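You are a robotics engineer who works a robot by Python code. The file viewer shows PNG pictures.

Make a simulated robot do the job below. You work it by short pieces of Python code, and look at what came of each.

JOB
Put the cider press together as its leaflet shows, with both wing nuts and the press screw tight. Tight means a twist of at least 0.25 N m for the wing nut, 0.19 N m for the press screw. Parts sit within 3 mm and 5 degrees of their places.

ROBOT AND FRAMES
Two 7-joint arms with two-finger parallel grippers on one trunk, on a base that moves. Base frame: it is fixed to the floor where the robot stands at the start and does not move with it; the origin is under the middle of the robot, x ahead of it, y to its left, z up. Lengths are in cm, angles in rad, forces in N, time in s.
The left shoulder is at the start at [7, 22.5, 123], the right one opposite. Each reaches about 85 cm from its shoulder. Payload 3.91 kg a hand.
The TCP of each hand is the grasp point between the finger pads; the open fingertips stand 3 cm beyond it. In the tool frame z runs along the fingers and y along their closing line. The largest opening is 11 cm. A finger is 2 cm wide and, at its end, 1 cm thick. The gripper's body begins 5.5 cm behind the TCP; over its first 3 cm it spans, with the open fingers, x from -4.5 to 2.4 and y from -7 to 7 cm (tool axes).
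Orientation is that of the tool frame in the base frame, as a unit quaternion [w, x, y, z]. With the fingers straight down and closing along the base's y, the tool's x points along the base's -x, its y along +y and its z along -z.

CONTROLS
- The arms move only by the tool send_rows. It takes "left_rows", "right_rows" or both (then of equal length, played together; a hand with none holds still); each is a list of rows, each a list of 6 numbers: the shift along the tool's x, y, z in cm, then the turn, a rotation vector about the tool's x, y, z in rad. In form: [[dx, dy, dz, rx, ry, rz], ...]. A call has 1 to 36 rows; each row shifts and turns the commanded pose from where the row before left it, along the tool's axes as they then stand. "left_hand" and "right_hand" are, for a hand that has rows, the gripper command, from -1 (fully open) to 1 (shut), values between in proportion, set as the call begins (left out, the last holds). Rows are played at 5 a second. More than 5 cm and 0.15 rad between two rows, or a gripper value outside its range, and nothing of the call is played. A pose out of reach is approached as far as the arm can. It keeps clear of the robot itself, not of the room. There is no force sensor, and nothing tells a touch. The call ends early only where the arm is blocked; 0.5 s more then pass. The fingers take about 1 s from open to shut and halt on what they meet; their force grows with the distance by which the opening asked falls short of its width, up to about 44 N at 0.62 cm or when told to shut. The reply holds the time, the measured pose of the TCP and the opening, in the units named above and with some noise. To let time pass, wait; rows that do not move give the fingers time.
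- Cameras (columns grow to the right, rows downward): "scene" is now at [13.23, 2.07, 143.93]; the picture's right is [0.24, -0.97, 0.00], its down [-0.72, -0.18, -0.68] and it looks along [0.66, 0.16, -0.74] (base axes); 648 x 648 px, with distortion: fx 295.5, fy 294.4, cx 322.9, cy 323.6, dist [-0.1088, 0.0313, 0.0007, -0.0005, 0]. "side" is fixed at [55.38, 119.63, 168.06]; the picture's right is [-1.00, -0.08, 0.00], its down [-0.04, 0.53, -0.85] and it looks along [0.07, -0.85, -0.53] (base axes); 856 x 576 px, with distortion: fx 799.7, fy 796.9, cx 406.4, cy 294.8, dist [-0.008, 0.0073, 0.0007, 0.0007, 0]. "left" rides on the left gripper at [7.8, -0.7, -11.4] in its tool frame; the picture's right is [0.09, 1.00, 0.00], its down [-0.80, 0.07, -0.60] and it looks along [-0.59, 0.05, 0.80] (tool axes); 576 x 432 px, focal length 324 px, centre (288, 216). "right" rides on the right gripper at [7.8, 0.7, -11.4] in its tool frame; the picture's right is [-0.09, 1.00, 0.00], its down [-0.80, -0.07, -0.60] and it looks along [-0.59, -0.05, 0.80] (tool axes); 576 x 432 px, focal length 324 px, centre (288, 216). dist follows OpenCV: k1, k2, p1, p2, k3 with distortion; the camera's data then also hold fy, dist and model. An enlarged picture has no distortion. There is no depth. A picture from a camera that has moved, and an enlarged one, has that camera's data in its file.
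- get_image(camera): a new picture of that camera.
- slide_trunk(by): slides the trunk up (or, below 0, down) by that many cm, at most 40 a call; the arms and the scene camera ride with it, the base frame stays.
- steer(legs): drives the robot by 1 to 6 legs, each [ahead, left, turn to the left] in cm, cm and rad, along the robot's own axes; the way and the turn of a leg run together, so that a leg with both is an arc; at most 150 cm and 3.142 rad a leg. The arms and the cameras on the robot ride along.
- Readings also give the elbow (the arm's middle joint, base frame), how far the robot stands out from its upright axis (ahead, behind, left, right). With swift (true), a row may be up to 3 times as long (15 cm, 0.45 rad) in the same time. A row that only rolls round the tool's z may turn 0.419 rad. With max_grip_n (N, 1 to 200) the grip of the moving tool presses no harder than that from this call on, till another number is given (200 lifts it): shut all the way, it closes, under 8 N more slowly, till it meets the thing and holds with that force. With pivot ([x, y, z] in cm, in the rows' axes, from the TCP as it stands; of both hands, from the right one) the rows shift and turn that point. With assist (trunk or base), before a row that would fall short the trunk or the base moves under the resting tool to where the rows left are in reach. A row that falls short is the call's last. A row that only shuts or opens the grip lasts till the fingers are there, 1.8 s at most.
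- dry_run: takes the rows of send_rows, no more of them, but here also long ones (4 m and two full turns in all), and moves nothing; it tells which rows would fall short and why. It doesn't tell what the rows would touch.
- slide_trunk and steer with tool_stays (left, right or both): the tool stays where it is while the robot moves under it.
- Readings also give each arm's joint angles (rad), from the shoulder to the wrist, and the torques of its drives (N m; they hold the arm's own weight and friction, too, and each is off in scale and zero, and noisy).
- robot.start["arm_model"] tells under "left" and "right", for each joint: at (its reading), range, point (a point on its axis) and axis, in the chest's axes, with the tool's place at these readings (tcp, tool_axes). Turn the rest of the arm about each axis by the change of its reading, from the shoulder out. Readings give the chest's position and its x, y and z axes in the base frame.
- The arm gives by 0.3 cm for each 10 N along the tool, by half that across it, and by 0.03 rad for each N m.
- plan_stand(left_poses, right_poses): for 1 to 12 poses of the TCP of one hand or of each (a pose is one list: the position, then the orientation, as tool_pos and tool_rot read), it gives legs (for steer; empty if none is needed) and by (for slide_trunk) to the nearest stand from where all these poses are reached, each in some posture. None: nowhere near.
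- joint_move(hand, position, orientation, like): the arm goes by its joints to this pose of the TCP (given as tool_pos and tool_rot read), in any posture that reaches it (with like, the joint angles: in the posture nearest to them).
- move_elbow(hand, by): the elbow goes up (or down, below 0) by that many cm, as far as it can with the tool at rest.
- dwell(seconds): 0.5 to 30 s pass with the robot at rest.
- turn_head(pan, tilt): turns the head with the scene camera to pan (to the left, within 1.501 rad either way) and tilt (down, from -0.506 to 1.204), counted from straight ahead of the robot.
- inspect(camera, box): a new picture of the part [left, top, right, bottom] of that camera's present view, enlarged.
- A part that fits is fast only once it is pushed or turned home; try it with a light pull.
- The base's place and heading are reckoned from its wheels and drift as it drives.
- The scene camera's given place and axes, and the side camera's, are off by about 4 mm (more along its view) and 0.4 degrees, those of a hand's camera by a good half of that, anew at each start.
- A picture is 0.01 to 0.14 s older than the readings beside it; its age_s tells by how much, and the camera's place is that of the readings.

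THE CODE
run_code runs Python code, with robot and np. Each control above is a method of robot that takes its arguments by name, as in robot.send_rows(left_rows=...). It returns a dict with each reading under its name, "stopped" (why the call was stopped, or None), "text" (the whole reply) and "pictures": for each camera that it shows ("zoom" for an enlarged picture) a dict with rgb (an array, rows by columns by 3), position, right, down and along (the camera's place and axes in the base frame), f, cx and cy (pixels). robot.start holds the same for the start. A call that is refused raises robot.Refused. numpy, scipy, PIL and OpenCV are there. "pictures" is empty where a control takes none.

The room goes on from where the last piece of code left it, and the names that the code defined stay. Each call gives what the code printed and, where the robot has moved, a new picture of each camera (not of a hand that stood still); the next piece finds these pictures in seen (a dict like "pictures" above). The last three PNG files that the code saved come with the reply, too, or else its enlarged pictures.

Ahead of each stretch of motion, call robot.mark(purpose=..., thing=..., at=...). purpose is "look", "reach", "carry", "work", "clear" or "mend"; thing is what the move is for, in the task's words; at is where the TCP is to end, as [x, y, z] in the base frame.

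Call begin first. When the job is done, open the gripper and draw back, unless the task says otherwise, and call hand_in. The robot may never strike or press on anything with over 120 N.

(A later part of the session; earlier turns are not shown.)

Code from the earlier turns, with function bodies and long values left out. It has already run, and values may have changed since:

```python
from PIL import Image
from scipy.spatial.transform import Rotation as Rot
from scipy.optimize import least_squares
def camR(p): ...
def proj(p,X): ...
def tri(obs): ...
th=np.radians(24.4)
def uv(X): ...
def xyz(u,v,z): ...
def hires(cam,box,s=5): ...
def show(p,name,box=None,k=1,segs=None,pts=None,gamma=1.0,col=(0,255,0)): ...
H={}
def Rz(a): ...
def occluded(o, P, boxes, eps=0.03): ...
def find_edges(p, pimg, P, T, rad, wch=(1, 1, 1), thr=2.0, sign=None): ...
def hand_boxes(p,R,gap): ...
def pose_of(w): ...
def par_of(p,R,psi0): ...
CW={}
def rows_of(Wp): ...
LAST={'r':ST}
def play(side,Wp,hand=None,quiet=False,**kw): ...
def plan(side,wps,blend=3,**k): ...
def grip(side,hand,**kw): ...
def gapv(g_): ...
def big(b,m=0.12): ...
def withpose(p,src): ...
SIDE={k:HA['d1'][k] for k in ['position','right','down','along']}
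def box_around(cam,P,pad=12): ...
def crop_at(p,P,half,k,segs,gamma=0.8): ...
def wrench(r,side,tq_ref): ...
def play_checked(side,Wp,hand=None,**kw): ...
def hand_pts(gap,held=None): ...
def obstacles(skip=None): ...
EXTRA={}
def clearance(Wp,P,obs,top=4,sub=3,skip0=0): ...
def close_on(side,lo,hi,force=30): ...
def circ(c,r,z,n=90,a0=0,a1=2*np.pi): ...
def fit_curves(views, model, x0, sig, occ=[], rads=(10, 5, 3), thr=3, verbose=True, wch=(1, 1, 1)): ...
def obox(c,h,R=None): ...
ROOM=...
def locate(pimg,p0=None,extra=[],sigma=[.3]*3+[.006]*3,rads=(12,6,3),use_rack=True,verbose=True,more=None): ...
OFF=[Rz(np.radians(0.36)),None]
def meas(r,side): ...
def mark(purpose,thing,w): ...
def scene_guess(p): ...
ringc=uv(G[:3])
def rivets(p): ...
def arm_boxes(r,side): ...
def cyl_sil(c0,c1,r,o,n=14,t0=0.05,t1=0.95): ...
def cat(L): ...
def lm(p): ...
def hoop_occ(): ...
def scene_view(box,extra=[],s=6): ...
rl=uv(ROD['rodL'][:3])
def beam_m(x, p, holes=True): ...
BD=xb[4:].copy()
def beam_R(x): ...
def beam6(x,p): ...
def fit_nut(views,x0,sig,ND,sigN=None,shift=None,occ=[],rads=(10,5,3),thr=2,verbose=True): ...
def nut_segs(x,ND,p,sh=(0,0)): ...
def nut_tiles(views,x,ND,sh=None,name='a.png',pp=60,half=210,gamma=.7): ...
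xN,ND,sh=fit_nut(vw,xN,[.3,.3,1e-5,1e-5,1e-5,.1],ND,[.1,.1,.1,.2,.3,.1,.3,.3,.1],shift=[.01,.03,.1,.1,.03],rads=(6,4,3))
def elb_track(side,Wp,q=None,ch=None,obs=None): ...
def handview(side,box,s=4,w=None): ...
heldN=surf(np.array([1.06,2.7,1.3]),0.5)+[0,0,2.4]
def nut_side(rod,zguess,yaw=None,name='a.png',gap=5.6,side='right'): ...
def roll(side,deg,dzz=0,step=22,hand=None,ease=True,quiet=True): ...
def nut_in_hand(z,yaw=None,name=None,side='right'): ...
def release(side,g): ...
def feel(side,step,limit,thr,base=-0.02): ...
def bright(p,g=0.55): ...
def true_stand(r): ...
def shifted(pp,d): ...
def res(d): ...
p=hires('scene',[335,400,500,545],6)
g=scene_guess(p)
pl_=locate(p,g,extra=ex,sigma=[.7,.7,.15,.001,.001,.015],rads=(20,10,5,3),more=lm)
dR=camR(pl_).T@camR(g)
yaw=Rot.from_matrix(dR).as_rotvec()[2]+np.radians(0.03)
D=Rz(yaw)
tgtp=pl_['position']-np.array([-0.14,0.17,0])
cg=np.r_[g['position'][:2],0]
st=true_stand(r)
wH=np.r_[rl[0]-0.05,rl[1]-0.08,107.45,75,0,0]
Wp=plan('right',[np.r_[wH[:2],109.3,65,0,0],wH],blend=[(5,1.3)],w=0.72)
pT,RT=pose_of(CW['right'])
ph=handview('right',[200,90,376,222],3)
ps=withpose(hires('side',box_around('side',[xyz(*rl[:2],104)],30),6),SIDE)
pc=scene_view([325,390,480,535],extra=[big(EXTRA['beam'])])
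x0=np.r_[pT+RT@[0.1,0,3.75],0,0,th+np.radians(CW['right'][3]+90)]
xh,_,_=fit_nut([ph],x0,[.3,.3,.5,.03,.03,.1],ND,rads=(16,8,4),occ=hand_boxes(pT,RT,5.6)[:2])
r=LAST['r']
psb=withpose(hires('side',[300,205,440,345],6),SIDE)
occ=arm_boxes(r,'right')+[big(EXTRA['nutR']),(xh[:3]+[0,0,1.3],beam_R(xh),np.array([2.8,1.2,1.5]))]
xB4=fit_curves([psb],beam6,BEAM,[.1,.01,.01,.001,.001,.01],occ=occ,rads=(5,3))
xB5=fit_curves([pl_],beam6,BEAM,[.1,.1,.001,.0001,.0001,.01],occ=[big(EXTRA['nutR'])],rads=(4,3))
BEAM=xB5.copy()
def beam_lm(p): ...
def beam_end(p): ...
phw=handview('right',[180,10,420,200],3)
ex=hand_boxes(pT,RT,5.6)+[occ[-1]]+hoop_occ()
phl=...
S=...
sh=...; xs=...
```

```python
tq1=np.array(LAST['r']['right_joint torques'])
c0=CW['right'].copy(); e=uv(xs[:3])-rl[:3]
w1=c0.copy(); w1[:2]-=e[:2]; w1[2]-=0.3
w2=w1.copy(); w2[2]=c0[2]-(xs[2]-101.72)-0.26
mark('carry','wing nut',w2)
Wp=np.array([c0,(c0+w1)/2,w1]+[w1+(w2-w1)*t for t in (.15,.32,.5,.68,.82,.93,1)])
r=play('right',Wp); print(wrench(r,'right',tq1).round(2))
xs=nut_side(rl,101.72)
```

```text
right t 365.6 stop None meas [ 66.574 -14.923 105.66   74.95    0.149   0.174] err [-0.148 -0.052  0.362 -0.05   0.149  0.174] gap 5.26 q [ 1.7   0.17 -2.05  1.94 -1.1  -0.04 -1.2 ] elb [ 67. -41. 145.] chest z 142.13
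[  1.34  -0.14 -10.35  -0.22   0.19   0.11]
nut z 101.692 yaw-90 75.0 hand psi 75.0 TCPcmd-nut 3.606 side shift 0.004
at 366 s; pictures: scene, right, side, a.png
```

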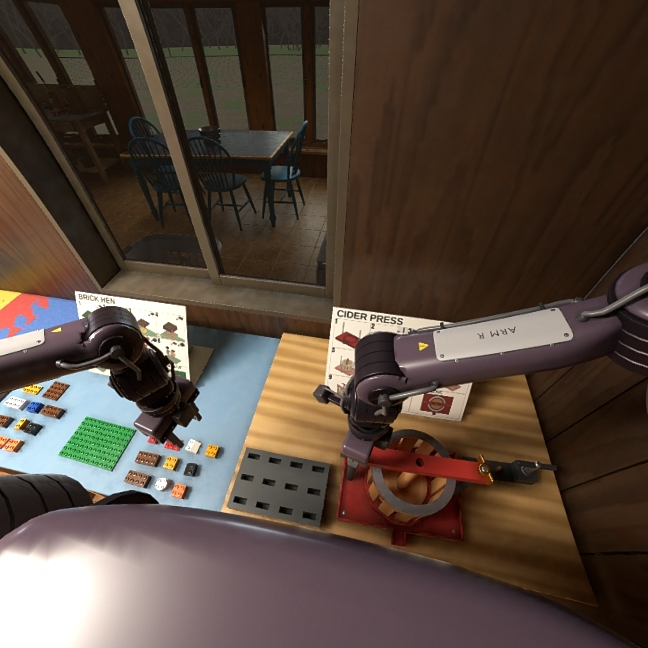

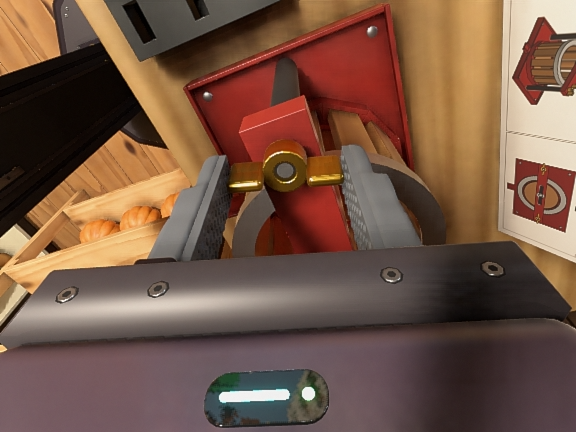

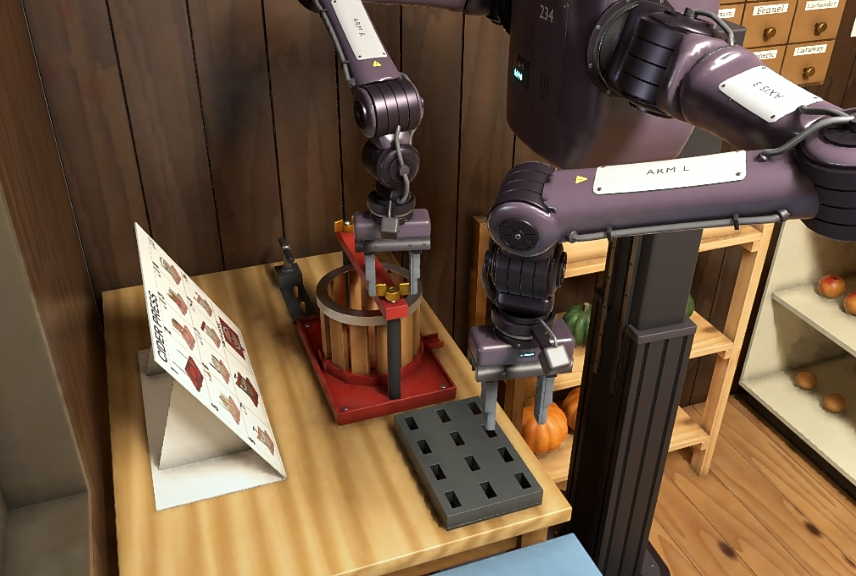

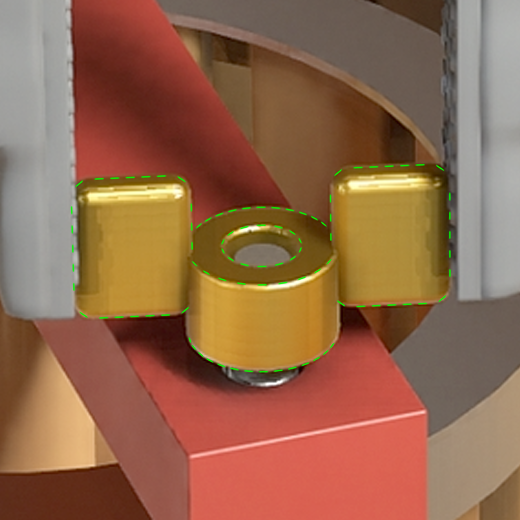

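```python
c0=CW['right'].copy(); ex_=lambda ps_:np.array([np.cos(np.radians(ps_)),np.sin(np.radians(ps_))])
ecc=0.08; axisL=c0[:2]+ecc*ex_(c0[3])
d=np.r_[.4,.8,np.ones(20),.8,.4]; s=np.r_[0,np.cumsum(d)]/d.sum()
Wp=np.array([np.r_[axisL-ecc*ex_(75-180*t),c0[2],75-180*t,0,0] for t in s])
mark('work','wing nut',Wp[-1])
r=play('right',Wp); print(r['right_joint torques'][6],wrench(r,'right',tq1).round(2))
xs=nut_side(rl,101.62); zn=xs[2]
assert zn<101.66
release('right',6.6); nut_in_hand(101.68)
w=CW['right'].copy(); w[:2]=axisL
d=np.r_[.5,np.ones(7),.5]; s=np.cumsum(d)/d.sum()
Wp=np.array([CW['right'],w]+[w+[0,0,0,180*t,0,0] for t in s])
r=play('right',Wp); nut_in_hand(101.68)
```

```text
right t 370.8 stop None meas [  66.752  -14.696  105.62  -105.05    -0.013    0.162] err [-0.012  0.021  0.322 -0.05  -0.013  0.162] gap 5.26 q [ 1.57  0.22 -1.92  1.91 -1.24 -0.12  1.88] elb [ 67. -42. 141.] chest z 142.32
-0.02 [-0.39 -2.79 -4.41  0.24 -0.25  0.01]
nut z 101.621 yaw-90 -104.7 hand psi -105.0 TCPcmd-nut 3.677 side shift 0.001
  nut in tool [-0.006  0.031  3.552] uv off [-0.029  0.014] yaw rel -0.1
right t 374.2 stop None meas [ 66.65  -14.924 105.27   75.198   0.     -0.   ] err [-0.093 -0.131 -0.028  0.198  0.    -0.   ] gap 6.59 q [ 1.94 -0.   -2.29  1.97 -0.78  0.09 -1.06] elb [ 66. -36. 152.] chest z 142.23
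  nut in tool [ 0.103 -0.017  3.547] uv off [0.01  0.104] yaw rel -0.4
at 374 s; pictures: scene, right, side, a.png
```

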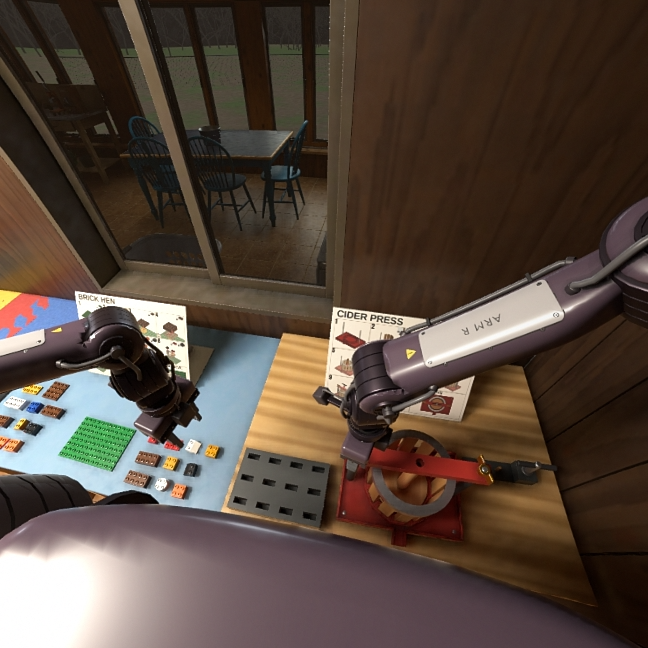

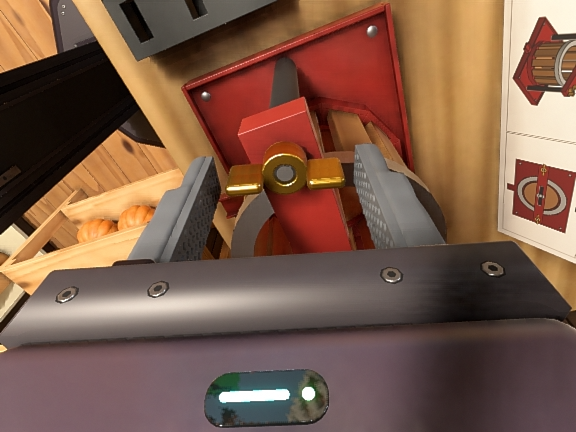

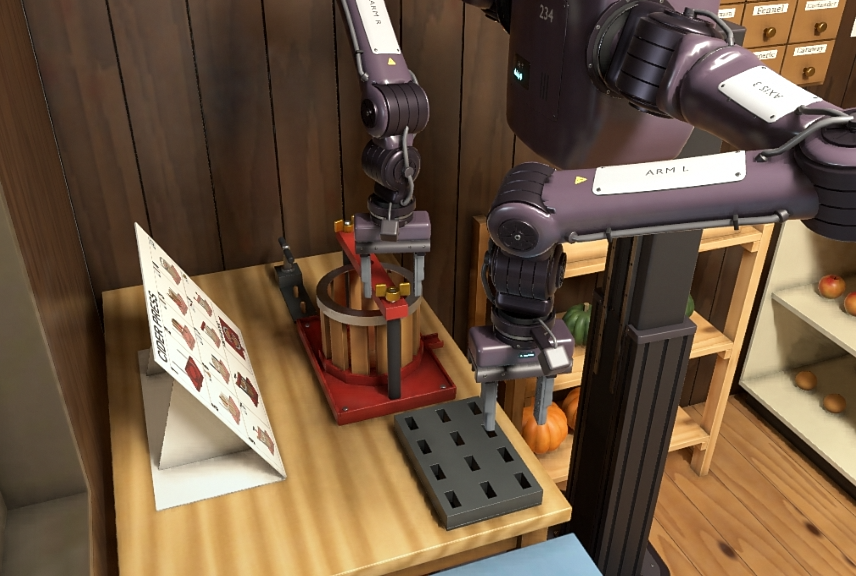

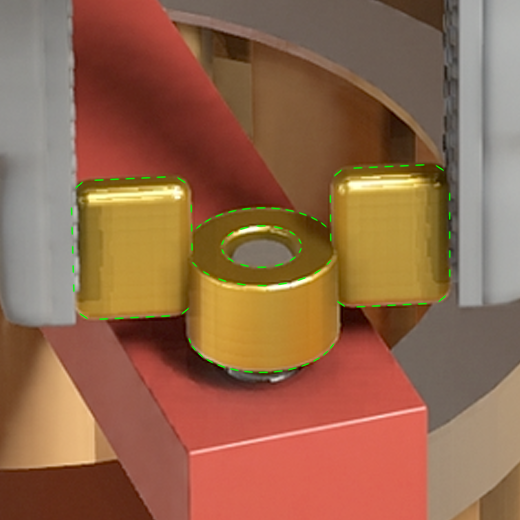

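```python
mark('work','wing nut',CW['right'])
w=CW['right'].copy(); w[1]+=0.08
play('right',np.array([CW['right'],w]),quiet=True)
for k in range(6):
    if k:
        release('right',6.6); roll('right',180,step=23)
    close_on('right',5.0,5.6,200)
    r=roll('right',-180,step=23)
    xs=nut_side(rl,zn-.072); 
    assert abs(zn-xs[2]-0.073)<0.03 and abs(np.degrees(xs[5]-th)-90-CW['right'][3])<6
    zn=xs[2]
    if abs(r['right_joint torques'][6])>0.15: break
```

```text
grip: gap 5.29 after 1.4 s
t 378.2 psi -105.0 err [-0.09 -0.11 -0.07 -0.21] j7 1.883 tq7 -0.01 gap 5.29 F [-1.09  1.18  4.23  0.18 -0.04  0.  ]
nut z 101.545 yaw-90 -105.1 hand psi -105.0 TCPcmd-nut 3.753 side shift 0.000
t 381.3 psi 75.0 err [ 0.06 -0.16 -0.05  0.27] j7 -1.073 tq7 -0.02 gap 6.59 F [ 2.89 -4.71 -0.89  1.22  0.71  0.01]
grip: gap 5.28 after 1.2 s
t 384.7 psi -105.0 err [ 0.02  0.   -0.15 -0.21] j7 1.885 tq7 0.0 gap 5.28 F [ 0.74 -0.1   3.92 -0.37 -0.13 -0.01]
nut z 101.472 yaw-90 -105.0 hand psi -105.0 TCPcmd-nut 3.826 side shift 0.002
t 387.6 psi 75.0 err [ 0.04 -0.07  0.07  0.27] j7 -1.070 tq7 0.0 gap 6.59 F [ 3.34 -4.86 -1.06  1.33  0.87 -0.01]
grip: gap 5.29 after 1.3 s
t 391.2 psi -105.0 err [-0.08  0.02  0.02 -0.37] j7 1.892 tq7 -0.07 gap 5.29 F [ 0.32 -1.5   3.65  0.24 -0.38  0.06]
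nut z 101.398 yaw-90 -105.7 hand psi -105.0 TCPcmd-nut 3.901 side shift 0.001
t 394.2 psi 75.0 err [-0.18 -0.12 -0.05  0.36] j7 -1.079 tq7 -0.03 gap 6.59 F [ 4.43 -2.45 -1.31  0.59  1.03  0.02]
grip: gap 5.29 after 1.6 s
t 398.0 psi -105.0 err [-0.01 -0.06 -0.15 -0.21] j7 1.881 tq7 -0.01 gap 5.29 F [ 0.41 -1.81  7.13 -0.03 -0.31 -0.  ]
nut z 101.326 yaw-90 -105.6 hand psi -105.0 TCPcmd-nut 3.972 side shift -0.000
t 401.3 psi 75.0 err [-0.02 -0.06  0.02  0.27] j7 -1.080 tq7 -0.02 gap 6.62 F [ 4.12 -2.64 -3.43  0.73  0.84  0.  ]
grip: gap 5.31 after 1.1 s
t 404.6 psi -105.0 err [-0.05 -0.06  0.09 -0.21] j7 1.888 tq7 -0.09 gap 5.31 F [ 1.76 -2.98  3.76 -0.02 -0.05  0.08]
nut z 101.254 yaw-90 -106.0 hand psi -105.0 TCPcmd-nut 4.044 side shift 0.002
t 408.2 psi 75.0 err [ 0.02 -0.1  -0.01  0.2 ] j7 -1.075 tq7 -0.05 gap 6.61 F [ 4.94 -4.08 -2.67  1.1   1.18  0.04]
grip: gap 5.3 after 1.2 s
t 411.7 psi -105.0 err [-0.03 -0.1  -0.04 -0.37] j7 1.887 tq7 -0.03 gap 5.3 F [ 0.52 -1.13  4.03 -0.04 -0.07  0.02]
nut z 101.170 yaw-90 -106.6 hand psi -105.0 TCPcmd-nut 4.129 side shift 0.004
at 412 s; pictures: scene, right, side, a.png
```

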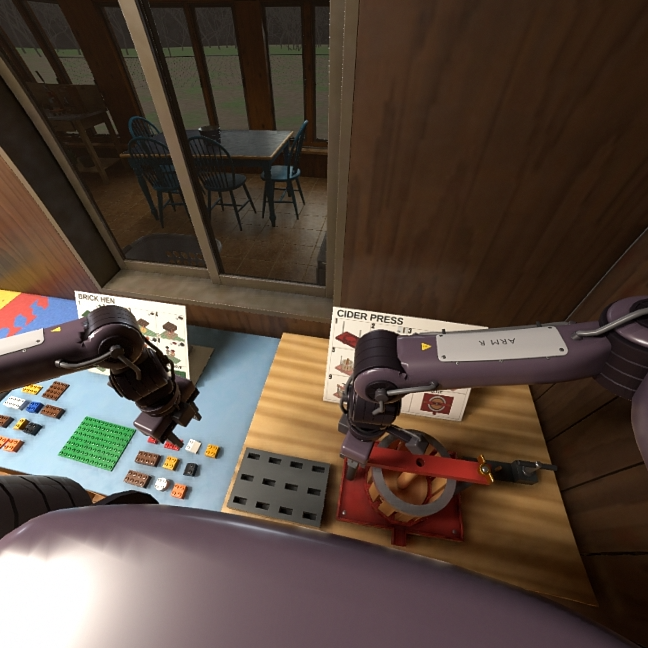

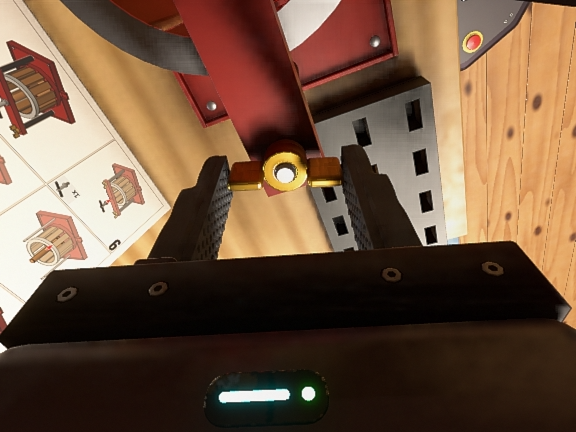

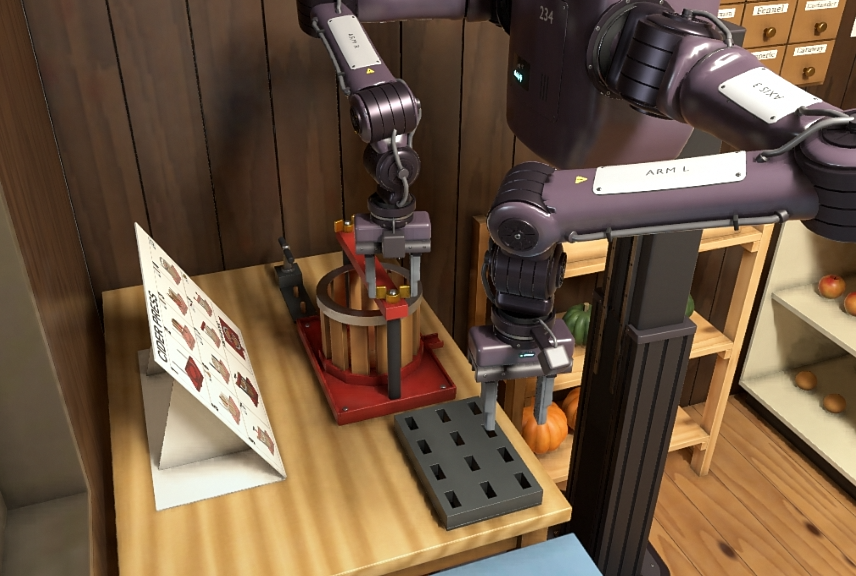

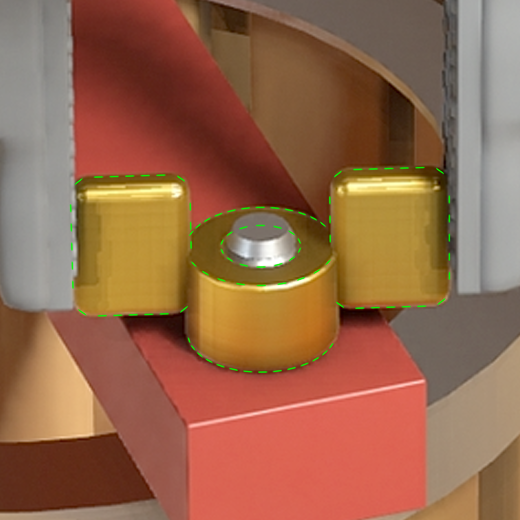

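```python
mark('work','wing nut',CW['right'])
release('right',6.6); roll('right',178.5,step=23); close_on('right',5.0,5.6,18)
r=roll('right',-178.5,step=23); b7=-0.02
assert abs(r['right_joint torques'][6]-b7)<0.2
hit=feel('right',-13,-135,0.12,base=b7)
xs=nut_side(rl,101.11)
```

```text
t 414.8 psi 73.5 err [-0.1  -0.22  0.08  0.23] j7 -1.056 tq7 -0.04 gap 6.56 F [ 4.06 -4.16 -0.48  1.14  1.03  0.03]
grip: gap 5.33 after 1.1 s
t 418.1 psi -105.0 err [ 0.05  0.    0.01 -0.05] j7 1.878 tq7 0.03 gap 5.33 F [-0.71 -4.93  7.05  0.33 -0.39 -0.04]
t 419.0 psi -118.0 err [ 0.06 -0.02  0.   -0.11] j7 2.117 tq7 0.19 gap 5.33 F [-0.29 -3.75  5.98  0.01 -0.39 -0.2 ]
nut z 101.096 yaw-90 -117.7 hand psi -118.0 TCPcmd-nut 4.203 side shift 0.001
at 419 s; pictures: scene, right, side, a.png
```

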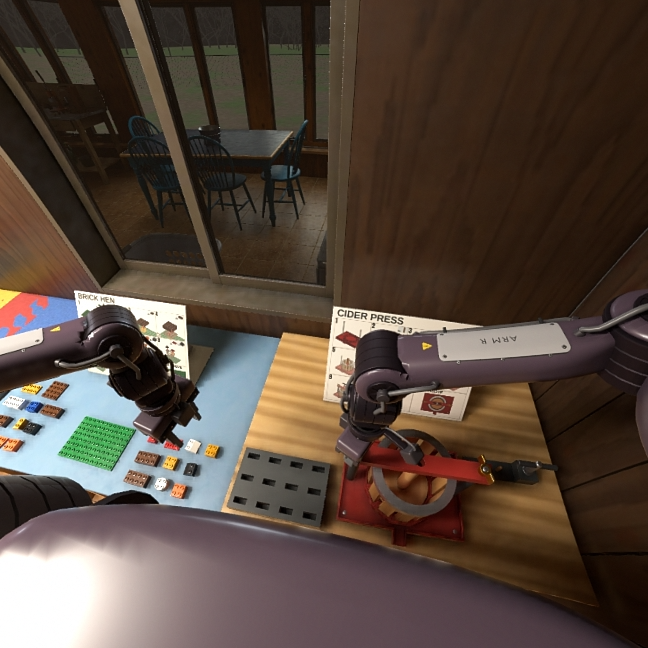

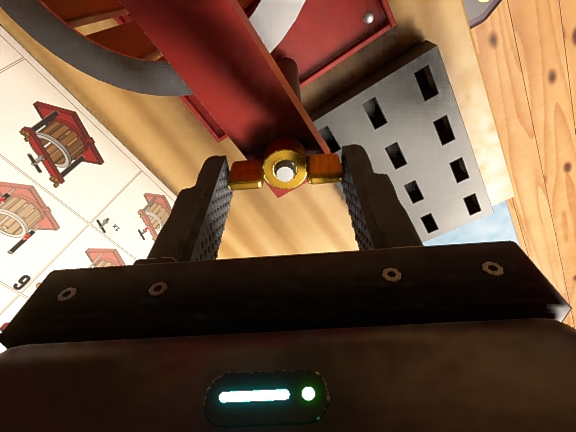

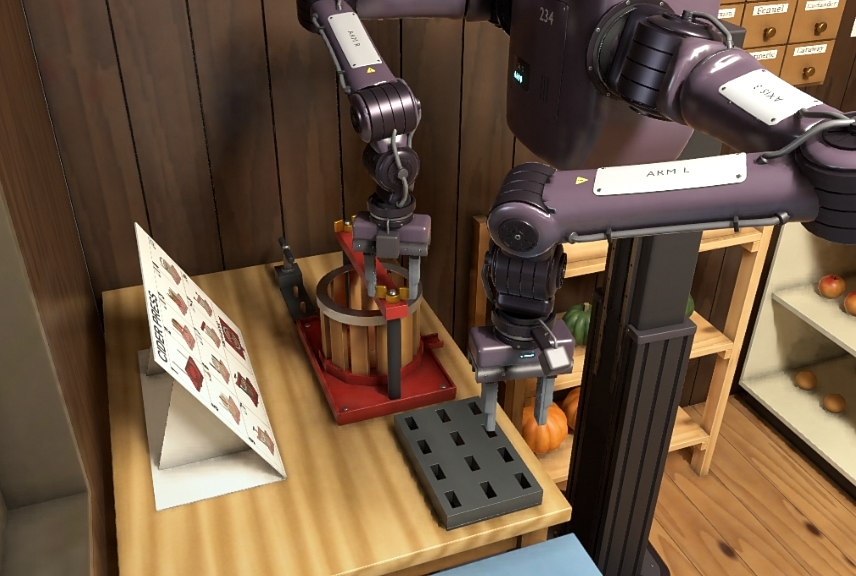

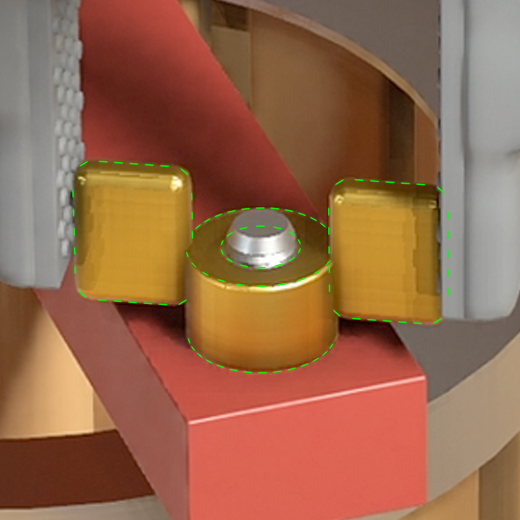

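```python
mark('work','wing nut',CW['right'])
hit=feel('right',-12,-135,0.37,base=b7)
xs=nut_side(rl,101.10,name='c.png'); NUTL=xs.copy()
pS=scene_view([420,420,565,530],extra=[big(EXTRA['beam'])]); dS=withpose(hires('side',[225,225,367,321],6),SIDE)
H['s13']=pS; H['d13']=dS
S0=xyz(74.8,-60.8,86); vs=[pS,dS,H['r5']]
T=[]
for p in vs:
    s=p['f']/((S0-p['position'])@camR(p)[2]); print(uv(p['position']).round(1),s); T.append(crop_at(p,S0,(250,250),38/s,None,.6))
Image.fromarray(np.hstack(T)).save('a.png')
pl=hires('scene',[330,378,400,412],6); show(pl,'b.png',[0,150,648,500],k=2)
```

```text
t 419.5 psi -130.0 err [-0.18 -0.06 -0.07  0.59] j7 2.307 tq7 0.33 gap 5.38 F [-0.83 -1.85  6.25 -0.42 -0.33 -0.34]
nut z 101.094 yaw-90 -127.1 hand psi -130.0 TCPcmd-nut 4.204 side shift -0.000
locate n 137 med 0.3 d [-0.062  0.156 -0.04 ] [ 0.005  0.022 -0.003] sd [0.064 0.052 0.06 ]
[ 45.3 -11.  163.3] 21.407745218345283
[ 99.9  86.1 167.9] 28.387156285537007
[ 67.7 -32.6 131.7] 36.64542110486826
at 419 s; pictures: scene, right, side, c.png, a.png, b.png
```

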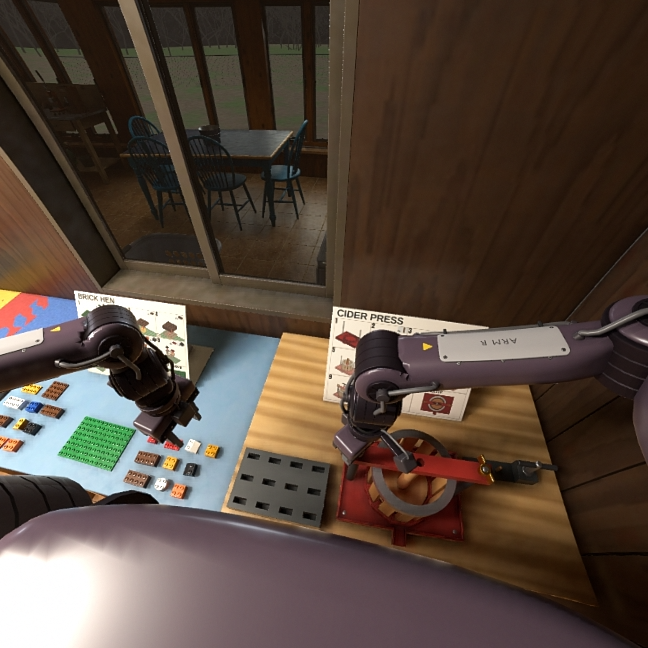

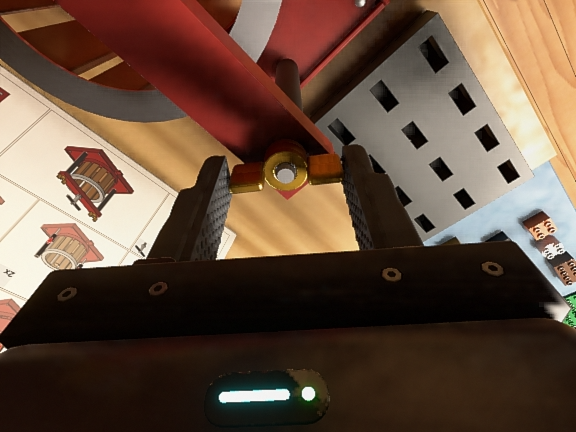

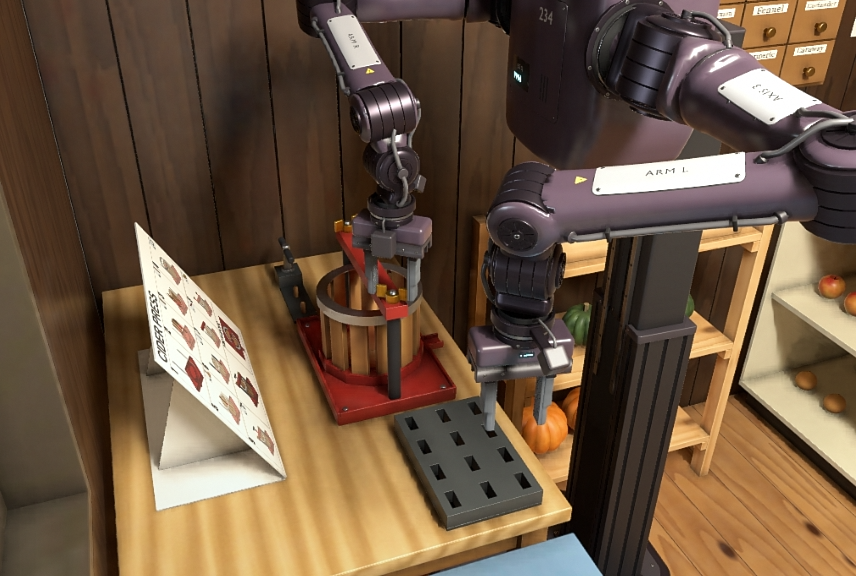

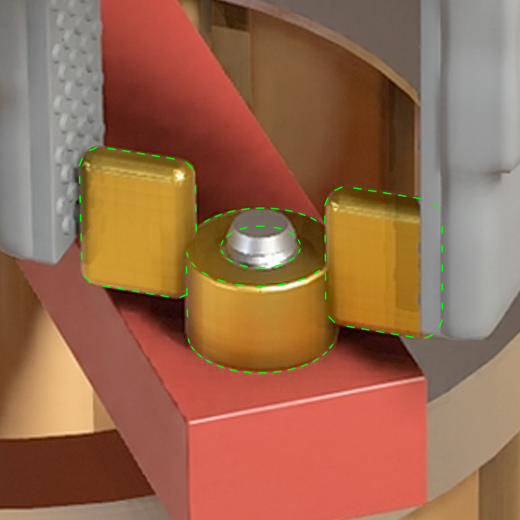

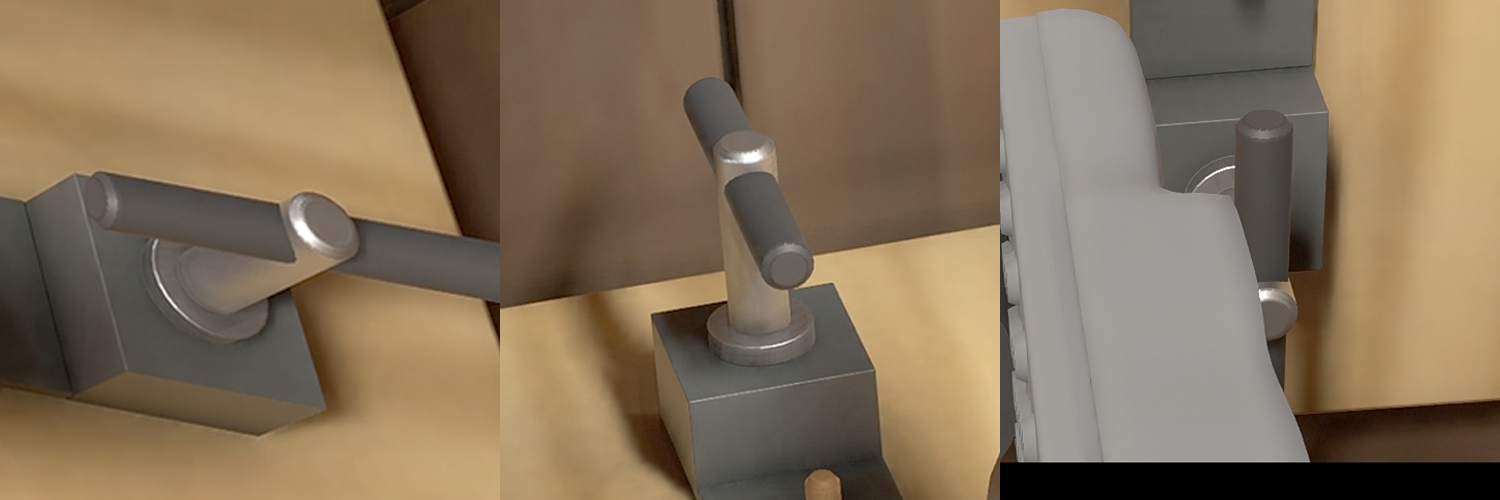

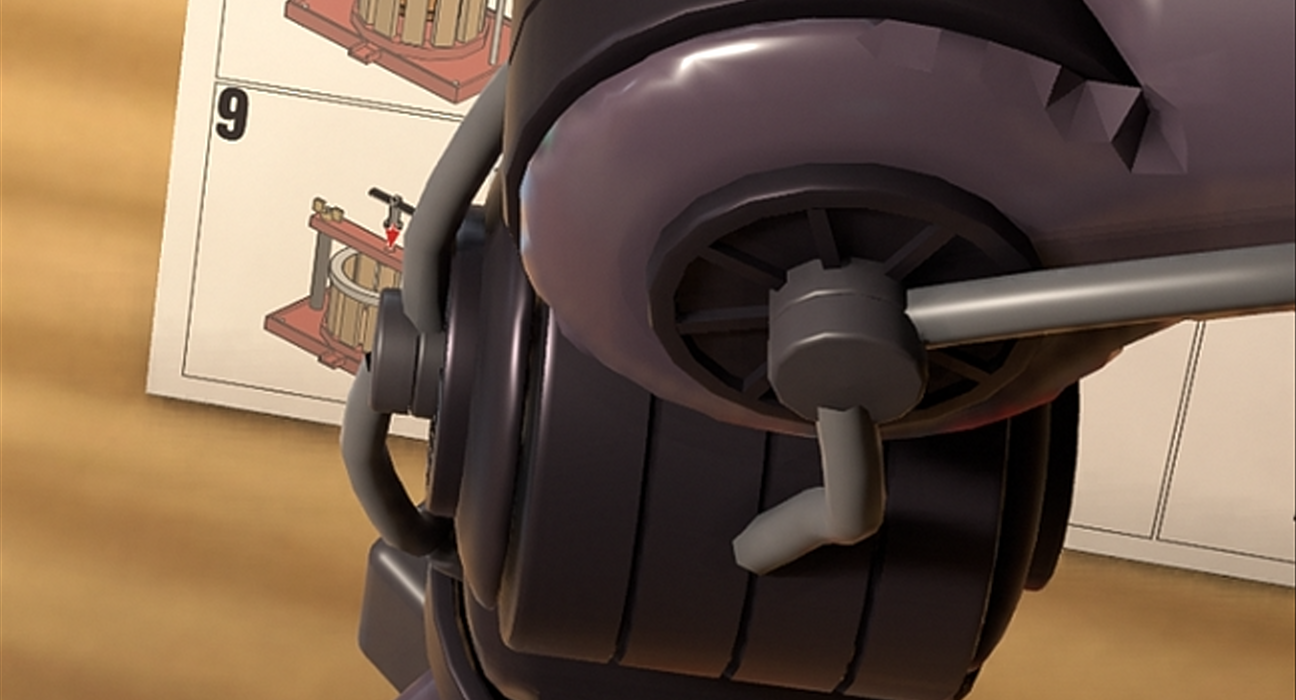

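```python
mark('work','wing nut',CW['right'])
r=roll('right',-4,step=4,ease=False); xs=nut_side(rl,101.10,name=None); NUTL=xs.copy()
def scr_parts(x,SD,o,low=False):
    # x[:3]: centre of the collar's underside
    rs,Ht,zb,rb,Lb,rc,hc,rt,Lt=SD; R=beam_R(x); c=x[:3]; ol=(o-c)@R; a=np.arctan2(ol[1],ol[0]); Z=R[:,2]; Xb=R[:,0]
    def ring(r_,z_,n,aa,ab):
        P,T=circ([0,0],r_,z_,n,aa,ab); return c+P@R.T,T@R.T
    L=[cyl_sil(c+Z*(hc+.9),c+Z*(zb-1.0),rs,o,6),ring(rs-.2,Ht,10,a+np.pi-1,a+np.pi+1),ring(rc,0,12,a-1.3,a+1.3),ring(rc-.03,hc,10,a+np.pi-1.4,a+np.pi+1.4),ring(rc-.03,hc,10,a-1.3,a+1.3)]
    own=[0]*5
    for s_ in(-1,1):
        L.append(cyl_sil(c+Z*zb+s_*Xb*1.3,c+Z*zb+s_*Xb*(Lb-.25),rb,o,8)); own.append(1)
        ce=c+Z*zb+s_*Xb*Lb; d=o-ce; d=d-Xb*(d@Xb); d/=np.linalg.norm(d); e=np.cross(Xb,d); an=np.linspace(-.9,.9,7)
        sg=-1 if s_*(o-ce)@Xb>0 else 1
        L.append((ce+(rb-.17)*(sg*np.outer(np.cos(an),d)+np.outer(np.sin(an),e)),-sg*np.outer(np.sin(an),d)+np.outer(np.cos(an),e))); own.append(1)
    if low:
        L+=[cyl_sil(c-Z*.9,c-Z*(Lt-.35),rt,o,6),ring(rt-.15,-Lt,8,a-1,a+1)]; own+=[2,2]
    P,T=cat(L); own=np.concatenate([[k]*len(l[0]) for k,l in zip(own,L)])
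    bar=(c+Z*zb,R,np.array([Lb,rb*.85,rb*.85])); sh_=(c+Z*(Ht+hc)/2,R@Rz(a),np.array([rs*.8,rs*1.05,(Ht-hc)/2])); col=(c+Z*hc/2,R@Rz(a),np.array([rc*.9,rc*.9,hc/2]))
    return P,T,own,bar,sh_,col
def scr_vis(x,SD,o,low):
    P,T,own,bar,sh_,col=scr_parts(x,SD,o,low); V=np.ones(len(P),bool); V&=~((own!=1)&occluded(o,P,[big(bar)])); idx=np.arange(len(P))
    V&=~((idx>=22)&occluded(o,P,[sh_])); V&=~((own==2)&occluded(o,P,[col])); V[12:22]=True
    return V
def fit_scr(views,x0,sig,SD,sigS=None,shift=None,occ=[],rads=(10,5,3),thr=2,low=False,verbose=True):
    nv=len(views); sigS=np.full(9,1e-5) if sigS is None else np.array(sigS); shift=np.full(nv,1e-5) if shift is None else np.array(shift)
    y0=np.r_[x0,SD,np.zeros(2*nv)]; sg=np.r_[sig,sigS,np.repeat(shift,2)]; y=y0.copy(); free=sg>2e-5
    def pts(y,i):
        p=views[i]; P,T=scr_parts(y[:6],y[6:15],p['position'],low)[:2]; return P+y[15+2*i]*np.array(p['right'])+y[16+2*i]*np.array(p['down']),T
    for rad in rads:
        M=[]
        for i,p in enumerate(views):
            P,T=pts(y,i); ok,q,n=find_edges(p,p,P,T,rad,(1,1,1),thr); ok&=scr_vis(y[:6],y[6:15],p['position'],low)
            if occ: ok&=~occluded(p['position'],P,occ)
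            M.append((ok,q[ok],n[ok]))
        c=max(.7,rad/5)
        def f(z):
            yy=y.copy(); yy[free]=z
            e=np.concatenate([((proj(views[i],pts(yy,i)[0])[ok]-q)*n).sum(1) for i,(ok,q,n) in enumerate(M)]); return np.r_[np.sign(e)*c*np.sqrt(np.log1p((e/c)**2)),((yy-y0)/sg)[free]]
        s=least_squares(f,y[free],x_scale='jac',max_nfev=12); y[free]=s.x
    if verbose: print('scr n',[int(m[0].sum()) for m in M],'med',np.median(np.abs(s.fun)).round(2),'sd',np.sqrt(np.diag(np.linalg.inv(s.jac.T@s.jac)))[:6],'shifts',y[15:])
    return y[:6],y[6:15],y[15:].reshape(-1,2)
def scr_tiles(views,x,SD,low=False,name='a.png',pp=38,half=280,gamma=.7):
    T_=[]
    for p in views:
        P,T=scr_parts(x,SD,p['position'],low)[:2]; V=scr_vis(x,SD,p['position'],low); c=x[:3]+beam_R(x)[:,2]*2.5; s=p['f']/((c-p['position'])@camR(p)[2])
        T_.append(crop_at(p,c,(half,half),pp/s,[(a-.06*t,a+.06*t) for a,t in zip(P[V],T[V])],gamma))
    Image.fromarray(np.hstack(T_)).save(name)
def pick(p,S0,px,pp=38,half=250):
    s=p['f']/((S0-p['position'])@camR(p)[2]); return proj(p,S0)+(np.array(px)-half)/(pp/s)
pt=lambda a,b:tri([(pS,pick(pS,S0,a)),(dS,pick(dS,S0,b))])
for nm,a,b in [('cap',(324,221),(245,143)),('end',(97,200),(288,268)),('blk',(127,372),(373,370))]:
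    X_,e_=pt(a,b); print(nm,uv(X_),e_)
```

```text
t 420.0 psi -134.0 err [-0.19 -0.15  0.02  0.49] j7 2.375 tq7 0.46 gap 5.34 F [ 0.24  0.54  3.87 -0.45 -0.28 -0.47]
nut z 101.095 yaw-90 -128.8 hand psi -134.0 TCPcmd-nut 4.203 side shift -0.004
cap [ 74.663 -60.843  89.144] [0.00322079738921729, 0.003220797389222623]
end [ 74.658 -56.06   87.914] [0.031949591162556204, 0.03194959116257968]
blk [ 72.194 -58.569  83.023] [0.04939805974455666, 0.04939805974456792]
at 420 s; pictures: scene, right, side, 771_zoom.png
```

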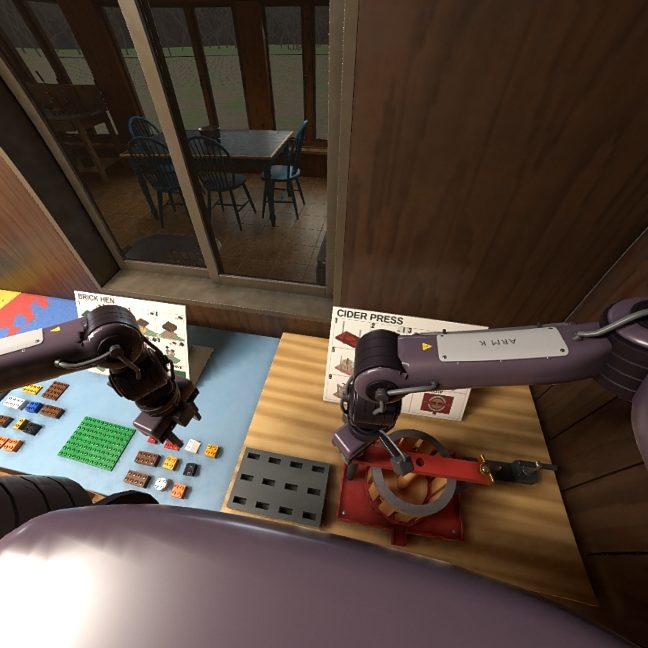

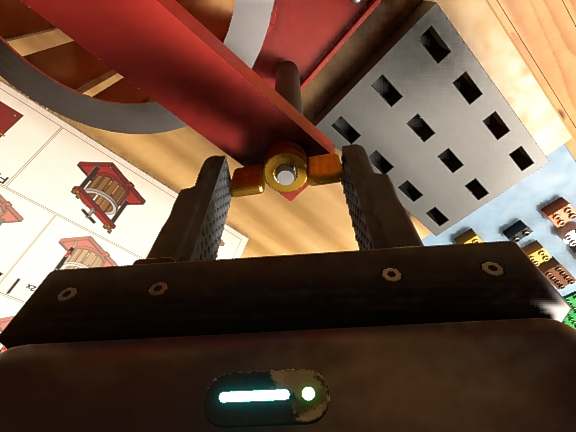

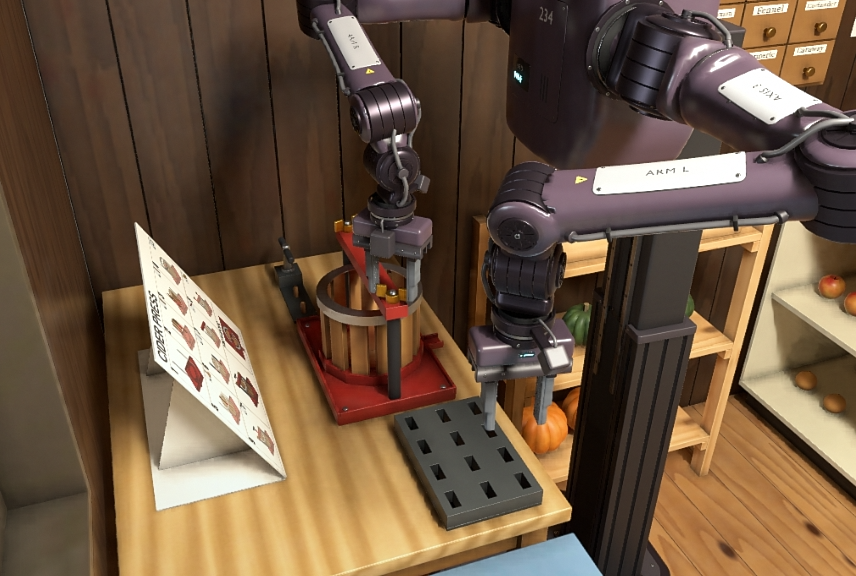

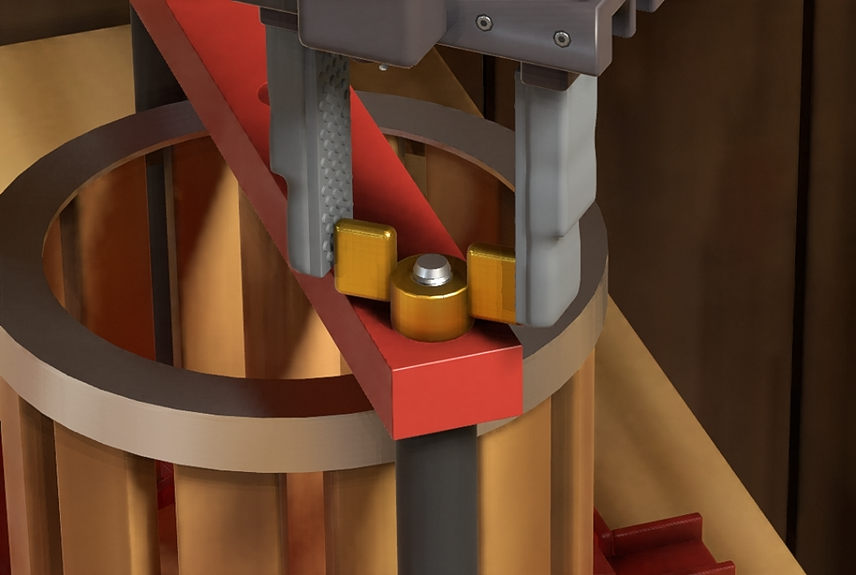

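```python
SD=np.array([.8,6.1,4.87,.65,4.8,1.42,.5,.8,2.6]); xS=np.r_[xyz(74.66,-60.84,83.04),0,0,th+np.pi/2]
vs=[pS,dS]
xS,SD,sh=fit_scr(vs,xS,[.2,.2,.2,.01,.01,.05],SD,[.1,.2,.2,.1,.3,.1,.1,1e-5,1e-5],rads=(5,4,3))
print(uv(xS[:3]),np.degrees(uv(np.r_[xS[3:5],0])),np.degrees(xS[5]-th),SD)
scr_tiles(vs,xS,SD,pp=48,half=330)
```

```text
scr n [73, 70] med 0.16 sd [0.017 0.017 0.027 0.004 0.004 0.002] shifts [0. 0. 0. 0.]
[ 74.701 -60.894  83.225] [ 0.009 -0.121  0.   ] 89.95759739930608 [0.825 5.952 4.686 0.692 4.934 1.44  0.532 0.8   2.6  ]
at 420 s; pictures: a.png
```

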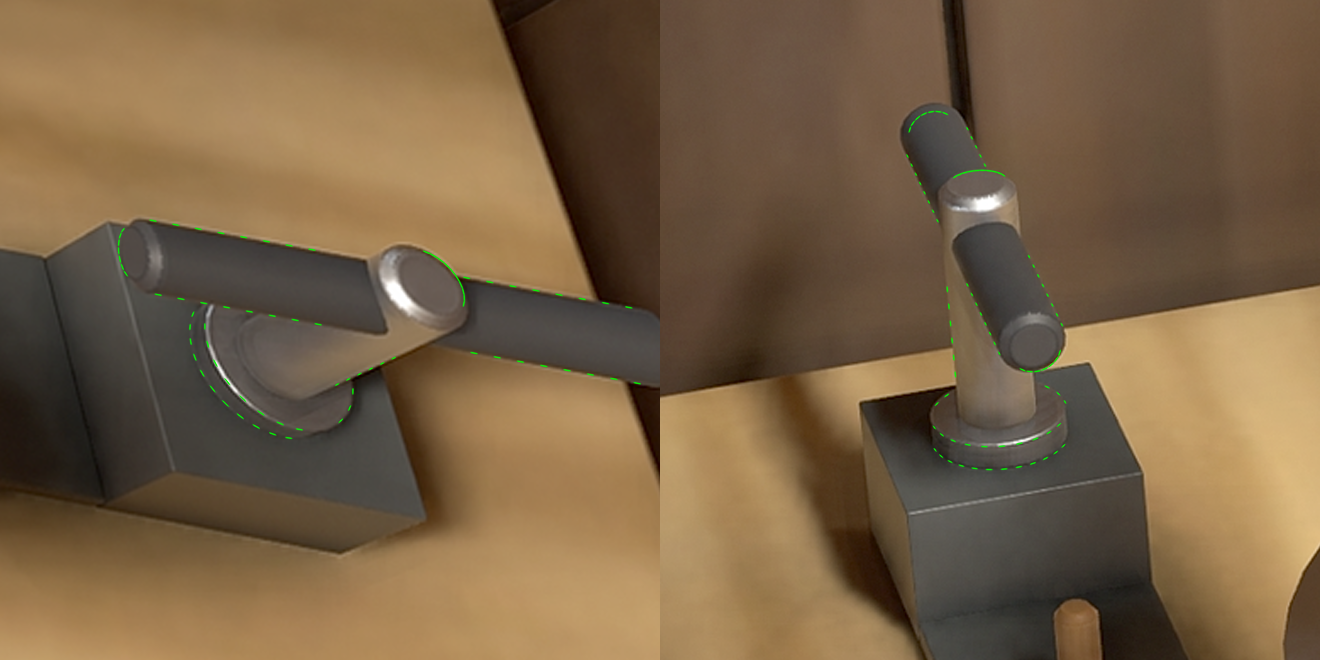

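```python
SCR0=xS.copy(); s0=np.array([74.69,-60.87])
EXTRA['nutL']=(xyz(*rl[:2],102.42),beam_R(NUTL),np.array([2.7,1.06,1.32]))
print(uv(EXTRA['screw'][0]),EXTRA['screw'][2])
EXTRA['screw']=obox((74.69,-60.87,87.9),(.85,4.95,1.25)); EXTRA['block']=obox((74.69,-60.87,81.8),(2.6,2.4,1.9))
c0=CW['right']; wG=np.r_[s0,88.9,90,0,0]; wA=wG.copy(); wA[2]=92.5
for wps,bl in [([np.r_[c0[:2],109.5,-130,0,0],np.r_[78,-42,107,-10,0,0],np.r_[77,-58,99,70,0,0],wA],[(3,5),(10,8),(6,5)]),
               ([np.r_[c0[:2],109.5,-130,0,0],np.r_[80,-44,106,0,0,0],np.r_[77,-59,97,75,0,0],wA],[(3,5),(10,8),(6,4)])]:
    Wp=plan('right',wps,blend=bl,w=0.72); clearance(Wp,hand_pts(6.6),{**obstacles(),**ROOM},top=5)
    E=elb_track('right',np.r_[Wp,[wG]]); print(len(Wp),E[:,7].round(1)); print(E[-1].round(2)); print(E[:,-1].max())
    print(robot.dry_run(right_rows=rows_of(np.r_[Wp,[wG]]))['text'])
```

```text
[ 74.8 -60.8  84.7] [2.2 4.8 4.7]
clear 31 rows [('nutL', (0.39, 1.3)), ('beam', (1.08, 0.0)), ('screw', (2.4, 30.0)), ('rodL', (2.49, 1.3)), ('nutR', (2.73, 13.3))]
32 [10.4 10.9 12.6 13.8 14.2 14.3 14.5 14.9 15.5 14.8 13.8 12.9 12.1 11.4 10.8 10.3  9.8  9.5  9.1  8.9  8.6  8.1  7.6  7.2  6.9  6.6  6.4  6.2  6.2  6.3  6.4  6.4  7.7]
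[ 74.69 -60.87  88.9   90.    56.63 -59.01 137.9    7.69   1.44   0.89  -2.47   1.2   -0.58   0.23  -2.72   0.  ]
8.598895909111626e-05
every row is in reach
clear 31 rows [('nutL', (0.39, 1.3)), ('beam', (1.08, 0.0)), ('screw', (2.3, 29.7)), ('rodL', (2.49, 1.3)), ('nutR', (3.38, 13.0))]
32 [10.4 10.9 12.6 13.8 14.1 14.2 14.3 14.7 15.3 15.1 14.1 13.3 12.6 11.9 11.4 11.  10.7 10.4 10.1  9.9  9.6  9.   8.5  8.   7.5  7.2  6.9  6.7  6.5  6.4  6.4  6.4  7.7]
[ 74.69 -60.87  88.9   90.    56.63 -59.01 137.9    7.69   1.44   0.89  -2.47   1.2   -0.58   0.23  -2.72   0.  ]
8.599637848447783e-05
every row is in reach
at 420 s; pictures: scene, side
```

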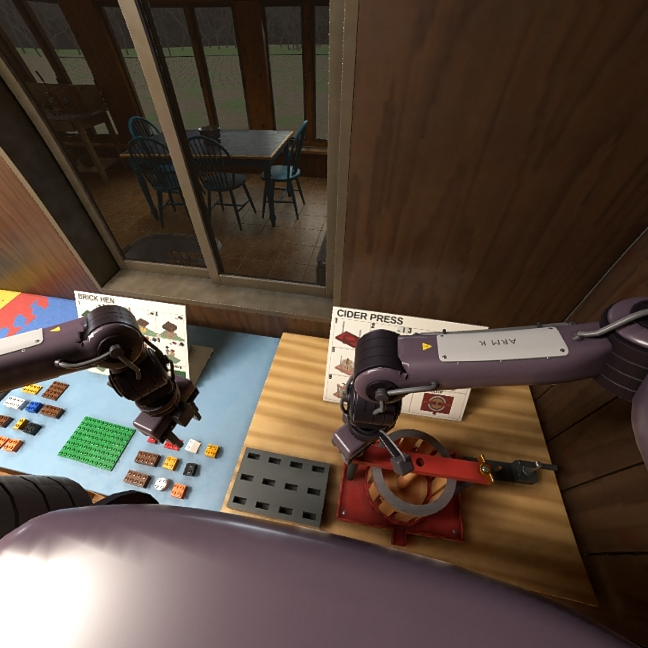

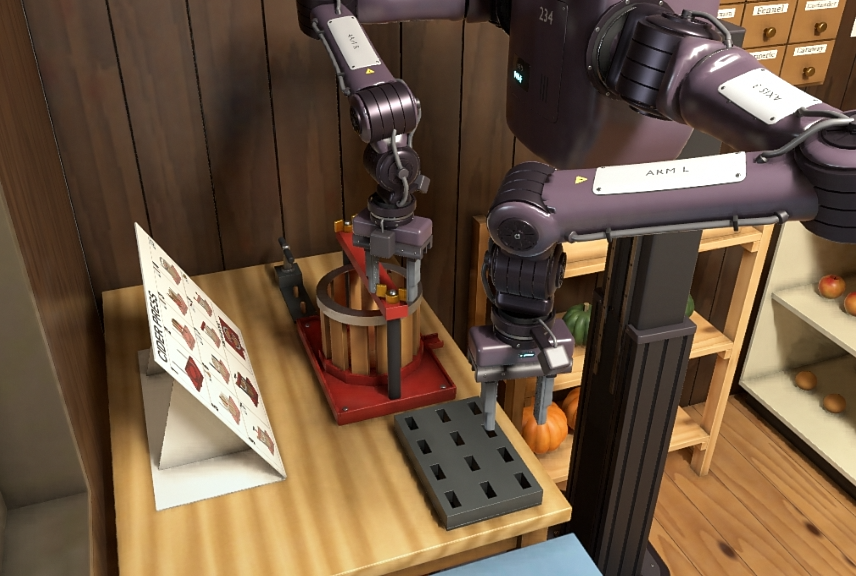

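```python
mark('clear','wing nut',np.r_[c0[:2],109.5])
r=grip('right',gapv(7.2),max_grip_n=200)
if r['right_finger_gap']<6.8: r=robot.dwell(seconds=0.5); LAST['r']=r
assert r['right_finger_gap']>6.8
Wp=plan('right',[np.r_[c0[:2],110,-132,0,0],np.r_[79,-43,107,-5,0,0],np.r_[77,-58.5,98.5,72,0,0],wA],blend=[(1.8,4),(10,8),(6,5)],w=0.72)
assert clearance(Wp,hand_pts(7.2),{**obstacles(),**ROOM},top=4)>0.6
mark('reach','press screw',wG)
r=play_checked('right',Wp)
xs=nut_side(rl,101.10,yaw=-128.8+90,name='c.png',gap=7.4)
ph=bright(handview('right',[190,40,382,250],2),0.7); pT,RT=pose_of(CW['right'])
x,_,_=fit_scr([ph],SCR0,[.3,.3,.3,1e-5,1e-5,.05],SD,rads=(10,5,3),occ=hand_boxes(pT,RT,7.4)[:3])
print('in tool',RT.T@(x[:3]-pT),'world',uv(x[:3]),np.degrees(x[5]-th))
scr_tiles([ph],x,SD,pp=50,half=330,gamma=1)
```

```text
right t 420.9 stop None meas [  66.886  -14.985  105.37  -133.922    0.16    -0.028] err [ 0.143 -0.272  0.072  0.078  0.16  -0.028] gap 7.22 q [ 1.56  0.23 -1.9   1.92 -1.26 -0.13  2.38] elb [ 67. -43. 141.] chest z 142.02
clear 31 rows [('nutL', (0.75, 1.3)), ('beam', (1.09, 0.0)), ('screw', (2.66, 29.7)), ('rodL', (2.8, 0.0))]
right t 428.2 stop None meas [ 74.678 -60.913  92.48   89.855  -0.259   0.442] err [-0.012 -0.043 -0.02  -0.145 -0.259  0.442] gap 7.22 q [ 1.45  1.03 -2.26  1.3  -0.78  0.14 -2.85] elb [ 53. -61. 139.] chest z 142.06
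nut z 101.097 yaw-90 -128.1 hand psi 90.0 TCPcmd-nut -8.597 side shift 0.002
scr n [63] med 0.29 sd [0.006 0.01  0.026 0.002] shifts [0. 0.]
in tool [-0.077  0.019  9.125] world [ 74.709 -60.947  83.375] 90.04186684653341
at 428 s; pictures: scene, right, side, c.png, a.png
```

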